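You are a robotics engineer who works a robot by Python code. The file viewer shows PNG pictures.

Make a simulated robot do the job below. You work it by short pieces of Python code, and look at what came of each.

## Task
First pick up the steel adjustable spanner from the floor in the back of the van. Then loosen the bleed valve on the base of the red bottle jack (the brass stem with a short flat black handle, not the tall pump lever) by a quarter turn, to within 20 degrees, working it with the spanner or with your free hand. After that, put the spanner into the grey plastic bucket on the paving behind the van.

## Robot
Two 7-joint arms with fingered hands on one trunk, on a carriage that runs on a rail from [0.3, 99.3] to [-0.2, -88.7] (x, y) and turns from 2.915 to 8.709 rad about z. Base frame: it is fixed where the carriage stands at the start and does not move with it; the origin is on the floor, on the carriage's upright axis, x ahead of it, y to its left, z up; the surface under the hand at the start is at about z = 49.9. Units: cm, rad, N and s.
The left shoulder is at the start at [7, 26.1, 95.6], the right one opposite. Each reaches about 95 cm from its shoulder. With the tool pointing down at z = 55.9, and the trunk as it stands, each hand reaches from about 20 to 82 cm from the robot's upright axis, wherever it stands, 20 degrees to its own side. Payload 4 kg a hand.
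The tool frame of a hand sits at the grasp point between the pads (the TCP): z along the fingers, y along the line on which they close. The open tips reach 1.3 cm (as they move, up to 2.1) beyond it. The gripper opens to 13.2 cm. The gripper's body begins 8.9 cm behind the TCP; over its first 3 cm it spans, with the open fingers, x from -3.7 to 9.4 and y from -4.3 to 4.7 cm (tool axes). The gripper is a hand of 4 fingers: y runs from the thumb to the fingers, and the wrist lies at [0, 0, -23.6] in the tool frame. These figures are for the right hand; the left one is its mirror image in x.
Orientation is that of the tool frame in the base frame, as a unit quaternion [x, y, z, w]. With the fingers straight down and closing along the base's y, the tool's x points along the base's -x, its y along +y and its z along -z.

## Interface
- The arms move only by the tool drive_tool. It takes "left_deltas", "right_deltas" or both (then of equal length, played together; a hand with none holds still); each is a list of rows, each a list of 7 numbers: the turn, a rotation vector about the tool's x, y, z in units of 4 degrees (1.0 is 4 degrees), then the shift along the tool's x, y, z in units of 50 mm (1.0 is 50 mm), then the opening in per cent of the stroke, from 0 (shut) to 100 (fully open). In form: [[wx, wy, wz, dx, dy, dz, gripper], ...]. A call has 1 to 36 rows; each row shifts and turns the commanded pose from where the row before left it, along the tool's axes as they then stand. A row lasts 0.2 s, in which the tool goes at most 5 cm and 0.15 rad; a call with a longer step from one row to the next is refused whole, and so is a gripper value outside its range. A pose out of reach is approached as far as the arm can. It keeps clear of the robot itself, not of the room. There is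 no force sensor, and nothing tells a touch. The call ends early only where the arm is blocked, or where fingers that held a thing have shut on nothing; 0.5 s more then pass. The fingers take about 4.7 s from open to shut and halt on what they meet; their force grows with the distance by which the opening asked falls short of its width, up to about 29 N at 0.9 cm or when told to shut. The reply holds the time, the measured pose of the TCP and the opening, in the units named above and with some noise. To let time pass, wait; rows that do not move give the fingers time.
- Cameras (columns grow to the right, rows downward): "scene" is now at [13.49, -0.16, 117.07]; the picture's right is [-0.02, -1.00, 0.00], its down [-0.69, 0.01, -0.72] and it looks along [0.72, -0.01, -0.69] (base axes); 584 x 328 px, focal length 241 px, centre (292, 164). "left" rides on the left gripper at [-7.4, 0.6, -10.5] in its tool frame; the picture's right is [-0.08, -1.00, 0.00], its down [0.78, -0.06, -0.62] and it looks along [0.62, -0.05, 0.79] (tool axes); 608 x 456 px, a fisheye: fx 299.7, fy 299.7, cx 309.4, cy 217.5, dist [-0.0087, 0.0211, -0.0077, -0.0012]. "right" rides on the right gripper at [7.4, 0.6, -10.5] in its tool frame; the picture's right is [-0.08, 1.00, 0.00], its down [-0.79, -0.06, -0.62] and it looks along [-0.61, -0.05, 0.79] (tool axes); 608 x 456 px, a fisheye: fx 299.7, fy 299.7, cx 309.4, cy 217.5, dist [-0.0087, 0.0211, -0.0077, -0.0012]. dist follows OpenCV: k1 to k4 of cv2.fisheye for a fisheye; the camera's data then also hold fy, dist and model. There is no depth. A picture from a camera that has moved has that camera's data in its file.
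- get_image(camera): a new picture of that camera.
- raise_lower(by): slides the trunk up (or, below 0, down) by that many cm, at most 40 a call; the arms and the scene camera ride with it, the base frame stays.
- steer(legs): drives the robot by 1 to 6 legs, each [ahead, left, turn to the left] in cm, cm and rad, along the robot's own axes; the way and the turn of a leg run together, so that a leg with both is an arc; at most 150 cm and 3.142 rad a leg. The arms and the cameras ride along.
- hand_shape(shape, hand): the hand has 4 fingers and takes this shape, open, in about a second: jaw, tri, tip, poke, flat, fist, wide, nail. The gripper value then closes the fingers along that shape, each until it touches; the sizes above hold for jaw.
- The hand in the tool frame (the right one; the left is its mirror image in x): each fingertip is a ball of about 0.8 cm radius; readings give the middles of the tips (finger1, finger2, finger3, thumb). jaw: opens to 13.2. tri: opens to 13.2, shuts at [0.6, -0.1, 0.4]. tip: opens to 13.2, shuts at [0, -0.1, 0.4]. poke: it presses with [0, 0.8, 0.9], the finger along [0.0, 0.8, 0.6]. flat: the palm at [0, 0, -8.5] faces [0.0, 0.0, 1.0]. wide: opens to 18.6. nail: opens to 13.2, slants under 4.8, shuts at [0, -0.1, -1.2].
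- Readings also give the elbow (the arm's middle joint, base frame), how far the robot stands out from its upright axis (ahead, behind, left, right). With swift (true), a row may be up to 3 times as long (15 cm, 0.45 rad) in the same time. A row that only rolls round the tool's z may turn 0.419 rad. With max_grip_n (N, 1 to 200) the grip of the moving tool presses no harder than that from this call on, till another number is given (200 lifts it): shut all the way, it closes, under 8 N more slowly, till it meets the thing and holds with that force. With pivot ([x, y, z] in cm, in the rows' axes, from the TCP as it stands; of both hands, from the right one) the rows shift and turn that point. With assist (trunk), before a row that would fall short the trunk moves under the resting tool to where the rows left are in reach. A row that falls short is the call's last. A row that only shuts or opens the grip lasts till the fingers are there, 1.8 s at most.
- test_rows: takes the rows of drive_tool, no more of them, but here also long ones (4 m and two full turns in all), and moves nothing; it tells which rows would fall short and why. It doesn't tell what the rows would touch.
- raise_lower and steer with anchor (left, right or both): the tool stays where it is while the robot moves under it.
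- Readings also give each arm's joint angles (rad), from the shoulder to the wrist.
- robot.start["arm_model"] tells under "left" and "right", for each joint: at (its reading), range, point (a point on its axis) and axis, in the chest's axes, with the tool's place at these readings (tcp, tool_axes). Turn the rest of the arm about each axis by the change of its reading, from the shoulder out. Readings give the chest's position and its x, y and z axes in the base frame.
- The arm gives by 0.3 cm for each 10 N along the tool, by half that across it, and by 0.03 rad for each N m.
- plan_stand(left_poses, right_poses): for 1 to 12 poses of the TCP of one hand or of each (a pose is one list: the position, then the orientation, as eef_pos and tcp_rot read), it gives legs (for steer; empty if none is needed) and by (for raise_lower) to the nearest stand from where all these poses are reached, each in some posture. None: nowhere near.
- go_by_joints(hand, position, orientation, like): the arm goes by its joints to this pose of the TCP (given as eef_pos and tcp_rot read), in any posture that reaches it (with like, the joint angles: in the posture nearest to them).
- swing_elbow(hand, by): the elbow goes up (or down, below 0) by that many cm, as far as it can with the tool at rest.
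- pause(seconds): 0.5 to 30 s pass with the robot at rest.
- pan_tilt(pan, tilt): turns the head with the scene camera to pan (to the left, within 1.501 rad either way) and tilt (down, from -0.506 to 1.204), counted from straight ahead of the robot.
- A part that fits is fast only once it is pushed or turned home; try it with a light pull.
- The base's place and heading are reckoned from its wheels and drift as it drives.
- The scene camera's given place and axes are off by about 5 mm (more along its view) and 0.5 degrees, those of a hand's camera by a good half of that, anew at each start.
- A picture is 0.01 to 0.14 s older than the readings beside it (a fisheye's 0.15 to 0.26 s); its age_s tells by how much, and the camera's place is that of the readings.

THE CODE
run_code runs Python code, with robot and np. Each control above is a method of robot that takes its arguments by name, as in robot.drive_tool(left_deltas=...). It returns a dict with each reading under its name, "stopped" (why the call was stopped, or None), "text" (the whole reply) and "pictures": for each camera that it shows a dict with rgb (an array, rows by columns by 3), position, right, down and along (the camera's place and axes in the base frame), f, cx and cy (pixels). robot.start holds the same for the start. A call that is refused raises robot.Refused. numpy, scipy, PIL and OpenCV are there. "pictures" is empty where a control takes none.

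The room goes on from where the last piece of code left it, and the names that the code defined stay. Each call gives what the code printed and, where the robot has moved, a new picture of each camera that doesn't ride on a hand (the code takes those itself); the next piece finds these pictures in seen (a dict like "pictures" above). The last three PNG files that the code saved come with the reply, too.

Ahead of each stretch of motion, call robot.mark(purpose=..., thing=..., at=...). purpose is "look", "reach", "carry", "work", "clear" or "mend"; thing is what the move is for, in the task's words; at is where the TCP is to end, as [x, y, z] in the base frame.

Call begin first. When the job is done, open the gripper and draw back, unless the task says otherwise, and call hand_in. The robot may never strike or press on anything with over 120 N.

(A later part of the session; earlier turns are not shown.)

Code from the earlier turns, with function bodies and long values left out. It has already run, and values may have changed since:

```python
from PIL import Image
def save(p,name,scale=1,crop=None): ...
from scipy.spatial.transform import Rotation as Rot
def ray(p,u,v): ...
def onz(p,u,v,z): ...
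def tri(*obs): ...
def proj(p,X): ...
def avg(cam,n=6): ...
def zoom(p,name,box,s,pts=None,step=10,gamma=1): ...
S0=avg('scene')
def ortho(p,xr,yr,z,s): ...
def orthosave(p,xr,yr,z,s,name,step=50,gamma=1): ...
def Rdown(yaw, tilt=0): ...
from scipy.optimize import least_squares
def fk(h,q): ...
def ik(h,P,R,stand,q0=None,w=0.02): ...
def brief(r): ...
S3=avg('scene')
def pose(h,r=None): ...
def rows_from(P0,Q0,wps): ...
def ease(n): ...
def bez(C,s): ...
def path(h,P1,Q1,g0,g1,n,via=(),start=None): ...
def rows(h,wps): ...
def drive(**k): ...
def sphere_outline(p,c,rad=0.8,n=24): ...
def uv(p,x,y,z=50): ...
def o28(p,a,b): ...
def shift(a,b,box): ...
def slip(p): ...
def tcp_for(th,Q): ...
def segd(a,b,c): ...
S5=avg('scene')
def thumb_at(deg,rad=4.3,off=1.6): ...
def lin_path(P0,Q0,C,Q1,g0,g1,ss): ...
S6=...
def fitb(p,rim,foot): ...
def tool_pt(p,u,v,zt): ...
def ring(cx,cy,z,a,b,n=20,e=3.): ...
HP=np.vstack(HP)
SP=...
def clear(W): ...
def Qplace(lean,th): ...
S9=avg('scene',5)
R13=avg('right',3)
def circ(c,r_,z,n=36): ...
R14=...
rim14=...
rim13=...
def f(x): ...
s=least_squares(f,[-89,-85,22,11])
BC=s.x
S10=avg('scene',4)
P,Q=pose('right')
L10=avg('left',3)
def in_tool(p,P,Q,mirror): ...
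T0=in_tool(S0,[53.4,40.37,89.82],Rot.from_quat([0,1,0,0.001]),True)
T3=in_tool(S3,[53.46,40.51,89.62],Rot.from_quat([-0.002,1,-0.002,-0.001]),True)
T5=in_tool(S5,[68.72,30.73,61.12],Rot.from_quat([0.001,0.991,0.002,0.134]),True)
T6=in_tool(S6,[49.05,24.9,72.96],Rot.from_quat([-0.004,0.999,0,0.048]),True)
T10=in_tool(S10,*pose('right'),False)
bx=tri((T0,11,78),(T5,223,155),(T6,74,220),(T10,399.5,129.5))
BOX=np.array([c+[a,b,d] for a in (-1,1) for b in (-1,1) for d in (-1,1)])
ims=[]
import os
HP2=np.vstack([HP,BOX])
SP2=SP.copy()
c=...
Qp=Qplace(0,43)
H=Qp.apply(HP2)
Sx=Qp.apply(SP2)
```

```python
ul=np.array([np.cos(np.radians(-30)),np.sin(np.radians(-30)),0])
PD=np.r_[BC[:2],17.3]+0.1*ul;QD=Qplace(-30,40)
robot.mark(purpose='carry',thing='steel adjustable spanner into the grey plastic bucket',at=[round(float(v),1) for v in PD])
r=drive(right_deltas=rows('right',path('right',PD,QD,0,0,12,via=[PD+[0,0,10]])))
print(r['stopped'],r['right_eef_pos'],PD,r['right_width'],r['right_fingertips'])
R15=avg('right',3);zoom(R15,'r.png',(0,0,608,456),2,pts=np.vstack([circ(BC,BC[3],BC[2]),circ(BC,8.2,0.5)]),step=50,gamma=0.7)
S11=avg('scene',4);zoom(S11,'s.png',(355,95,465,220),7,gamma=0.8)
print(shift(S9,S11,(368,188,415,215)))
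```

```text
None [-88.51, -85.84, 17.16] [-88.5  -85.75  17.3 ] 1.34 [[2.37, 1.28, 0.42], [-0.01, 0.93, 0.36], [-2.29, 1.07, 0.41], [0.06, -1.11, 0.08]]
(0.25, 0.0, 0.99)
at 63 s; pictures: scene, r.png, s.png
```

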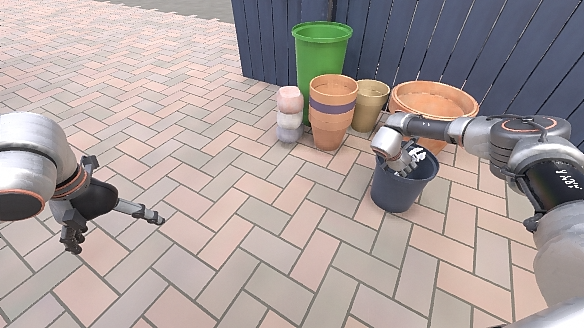

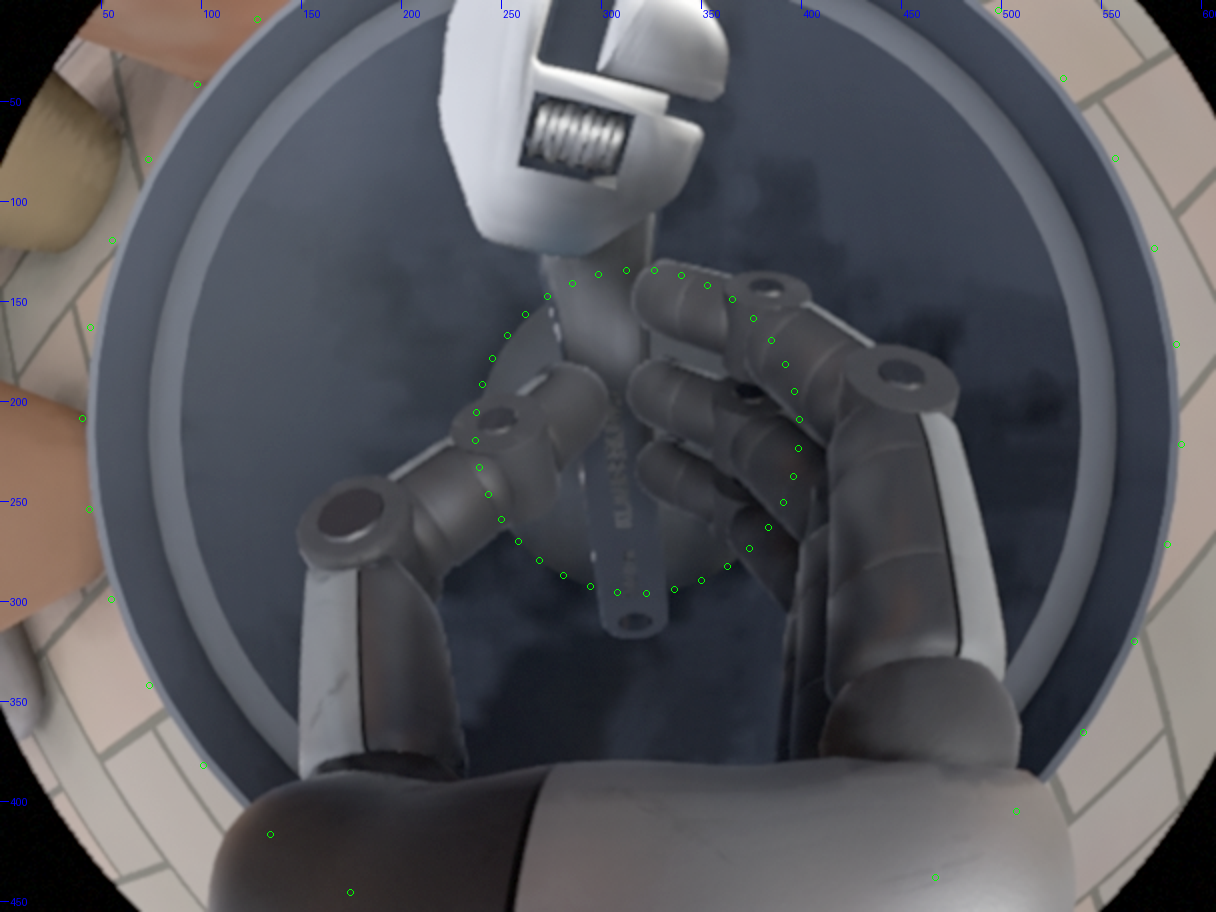

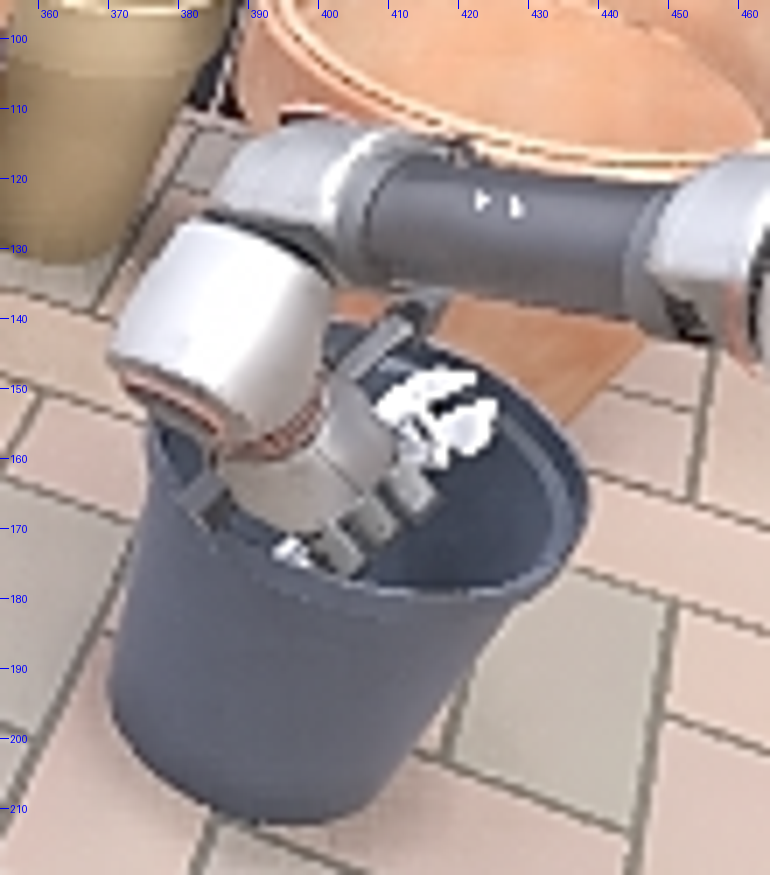

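```python
PU=np.array([-84.,-88.,38.])
robot.mark(purpose='clear',thing='steel adjustable spanner in the grey plastic bucket',at=PU.tolist())
r=drive(right_deltas=[[0,0,0,0,0,0,30]])
print(r['stopped'],r['right_eef_pos'],r['right_width'],r['right_fingertips'])
R16=avg('right',3);zoom(R16,'r.png',(0,0,608,456),2,pts=np.vstack([circ(BC,BC[3],BC[2]),circ(BC,8.2,0.5)]),step=50,gamma=0.7)
```

```text
None [-88.52, -85.84, 17.16] 3.93 [[2.37, 2.66, 0.45], [-0.08, 2.87, 0.48], [-2.26, 2.77, 0.53], [0.01, -2.9, 0.42]]
at 64 s; pictures: scene, r.png
```

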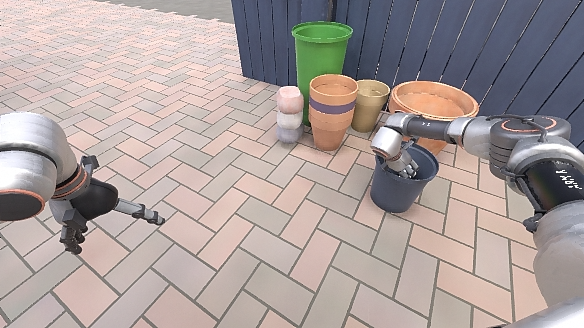

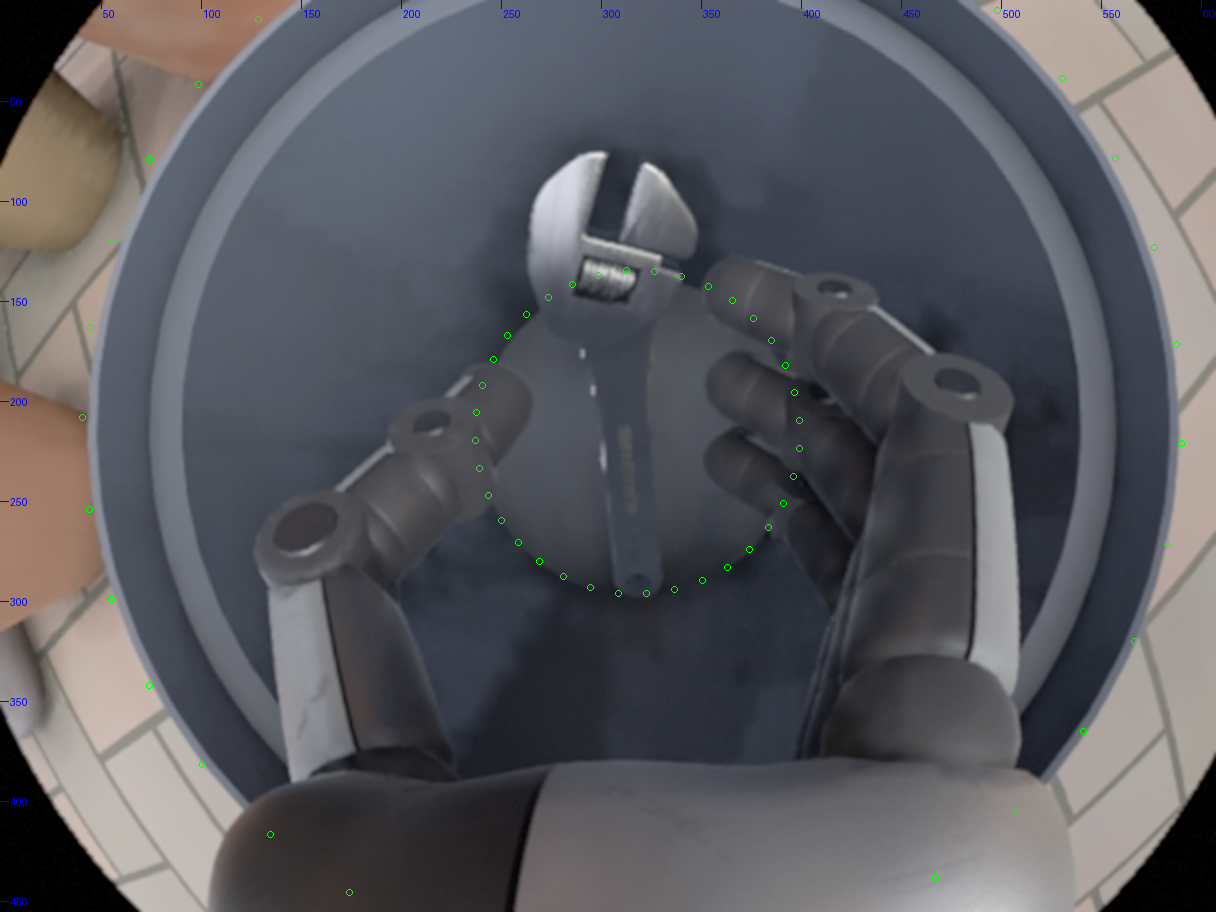

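```python
P,Q=pose('right')
wp=path('right',PU,Q,30,30,14,via=[P+[0,0,17]])
wp=[(p,q,30 if p[2]<26 else min(100,30+70*(p[2]-26)/11.5)) for p,q,g in wp]
r=drive(right_deltas=rows('right',wp));print(r['stopped'],r['right_eef_pos'],r['right_width'])
R17=avg('right',3);zoom(R17,'r.png',(0,0,608,456),2,pts=circ(BC,BC[3],BC[2]),step=50,gamma=0.7)
S12=avg('scene',3);print(shift(S9,S12,(368,160,440,215)))
```

```text
None [-84.24, -87.97, 38.12] 13.08
(0.0, 0.0, 0.77)
at 67 s; pictures: scene, r.png
```

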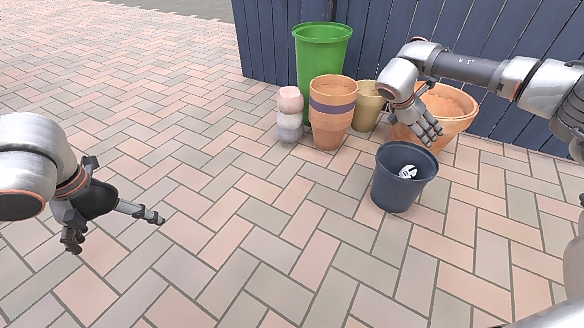

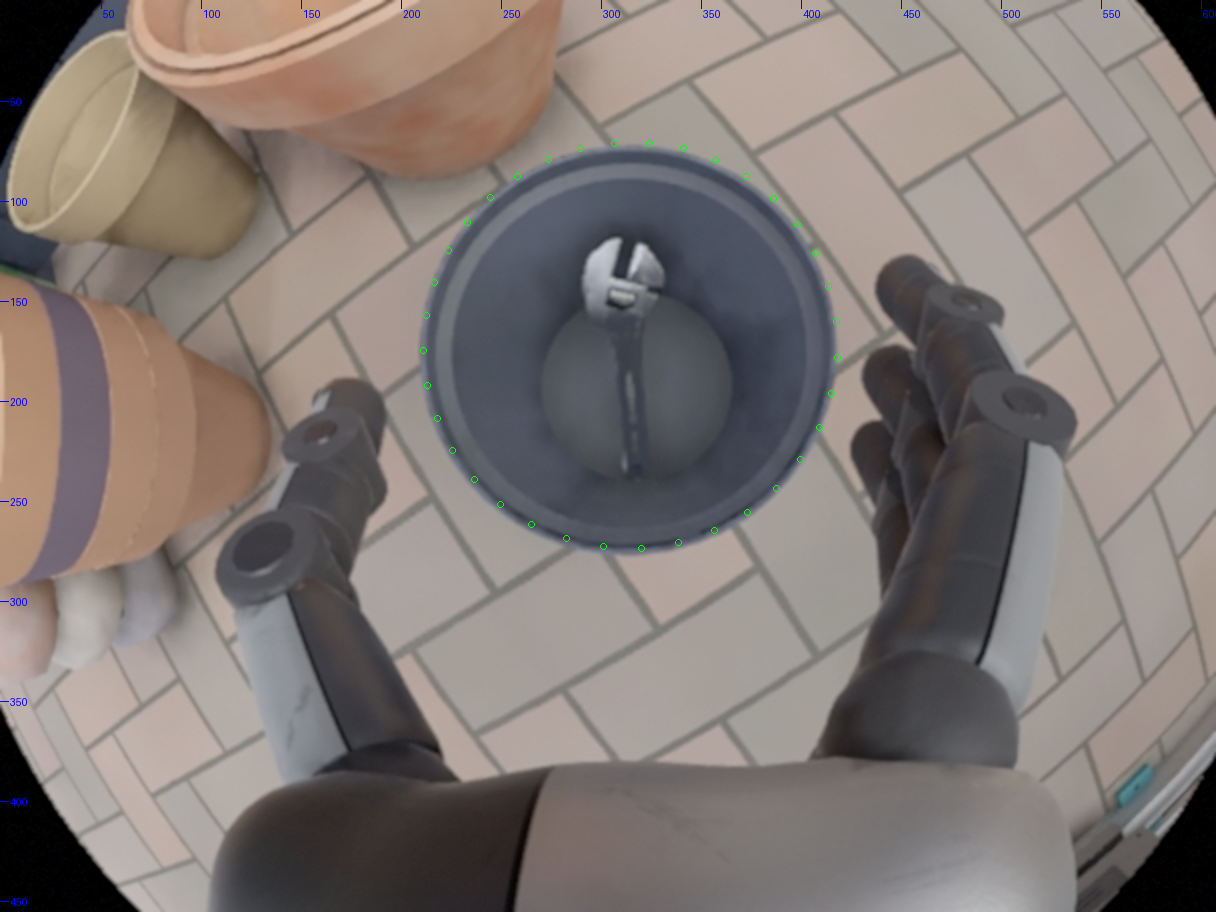

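Request:
hand_in()

```text
Handed in.
```

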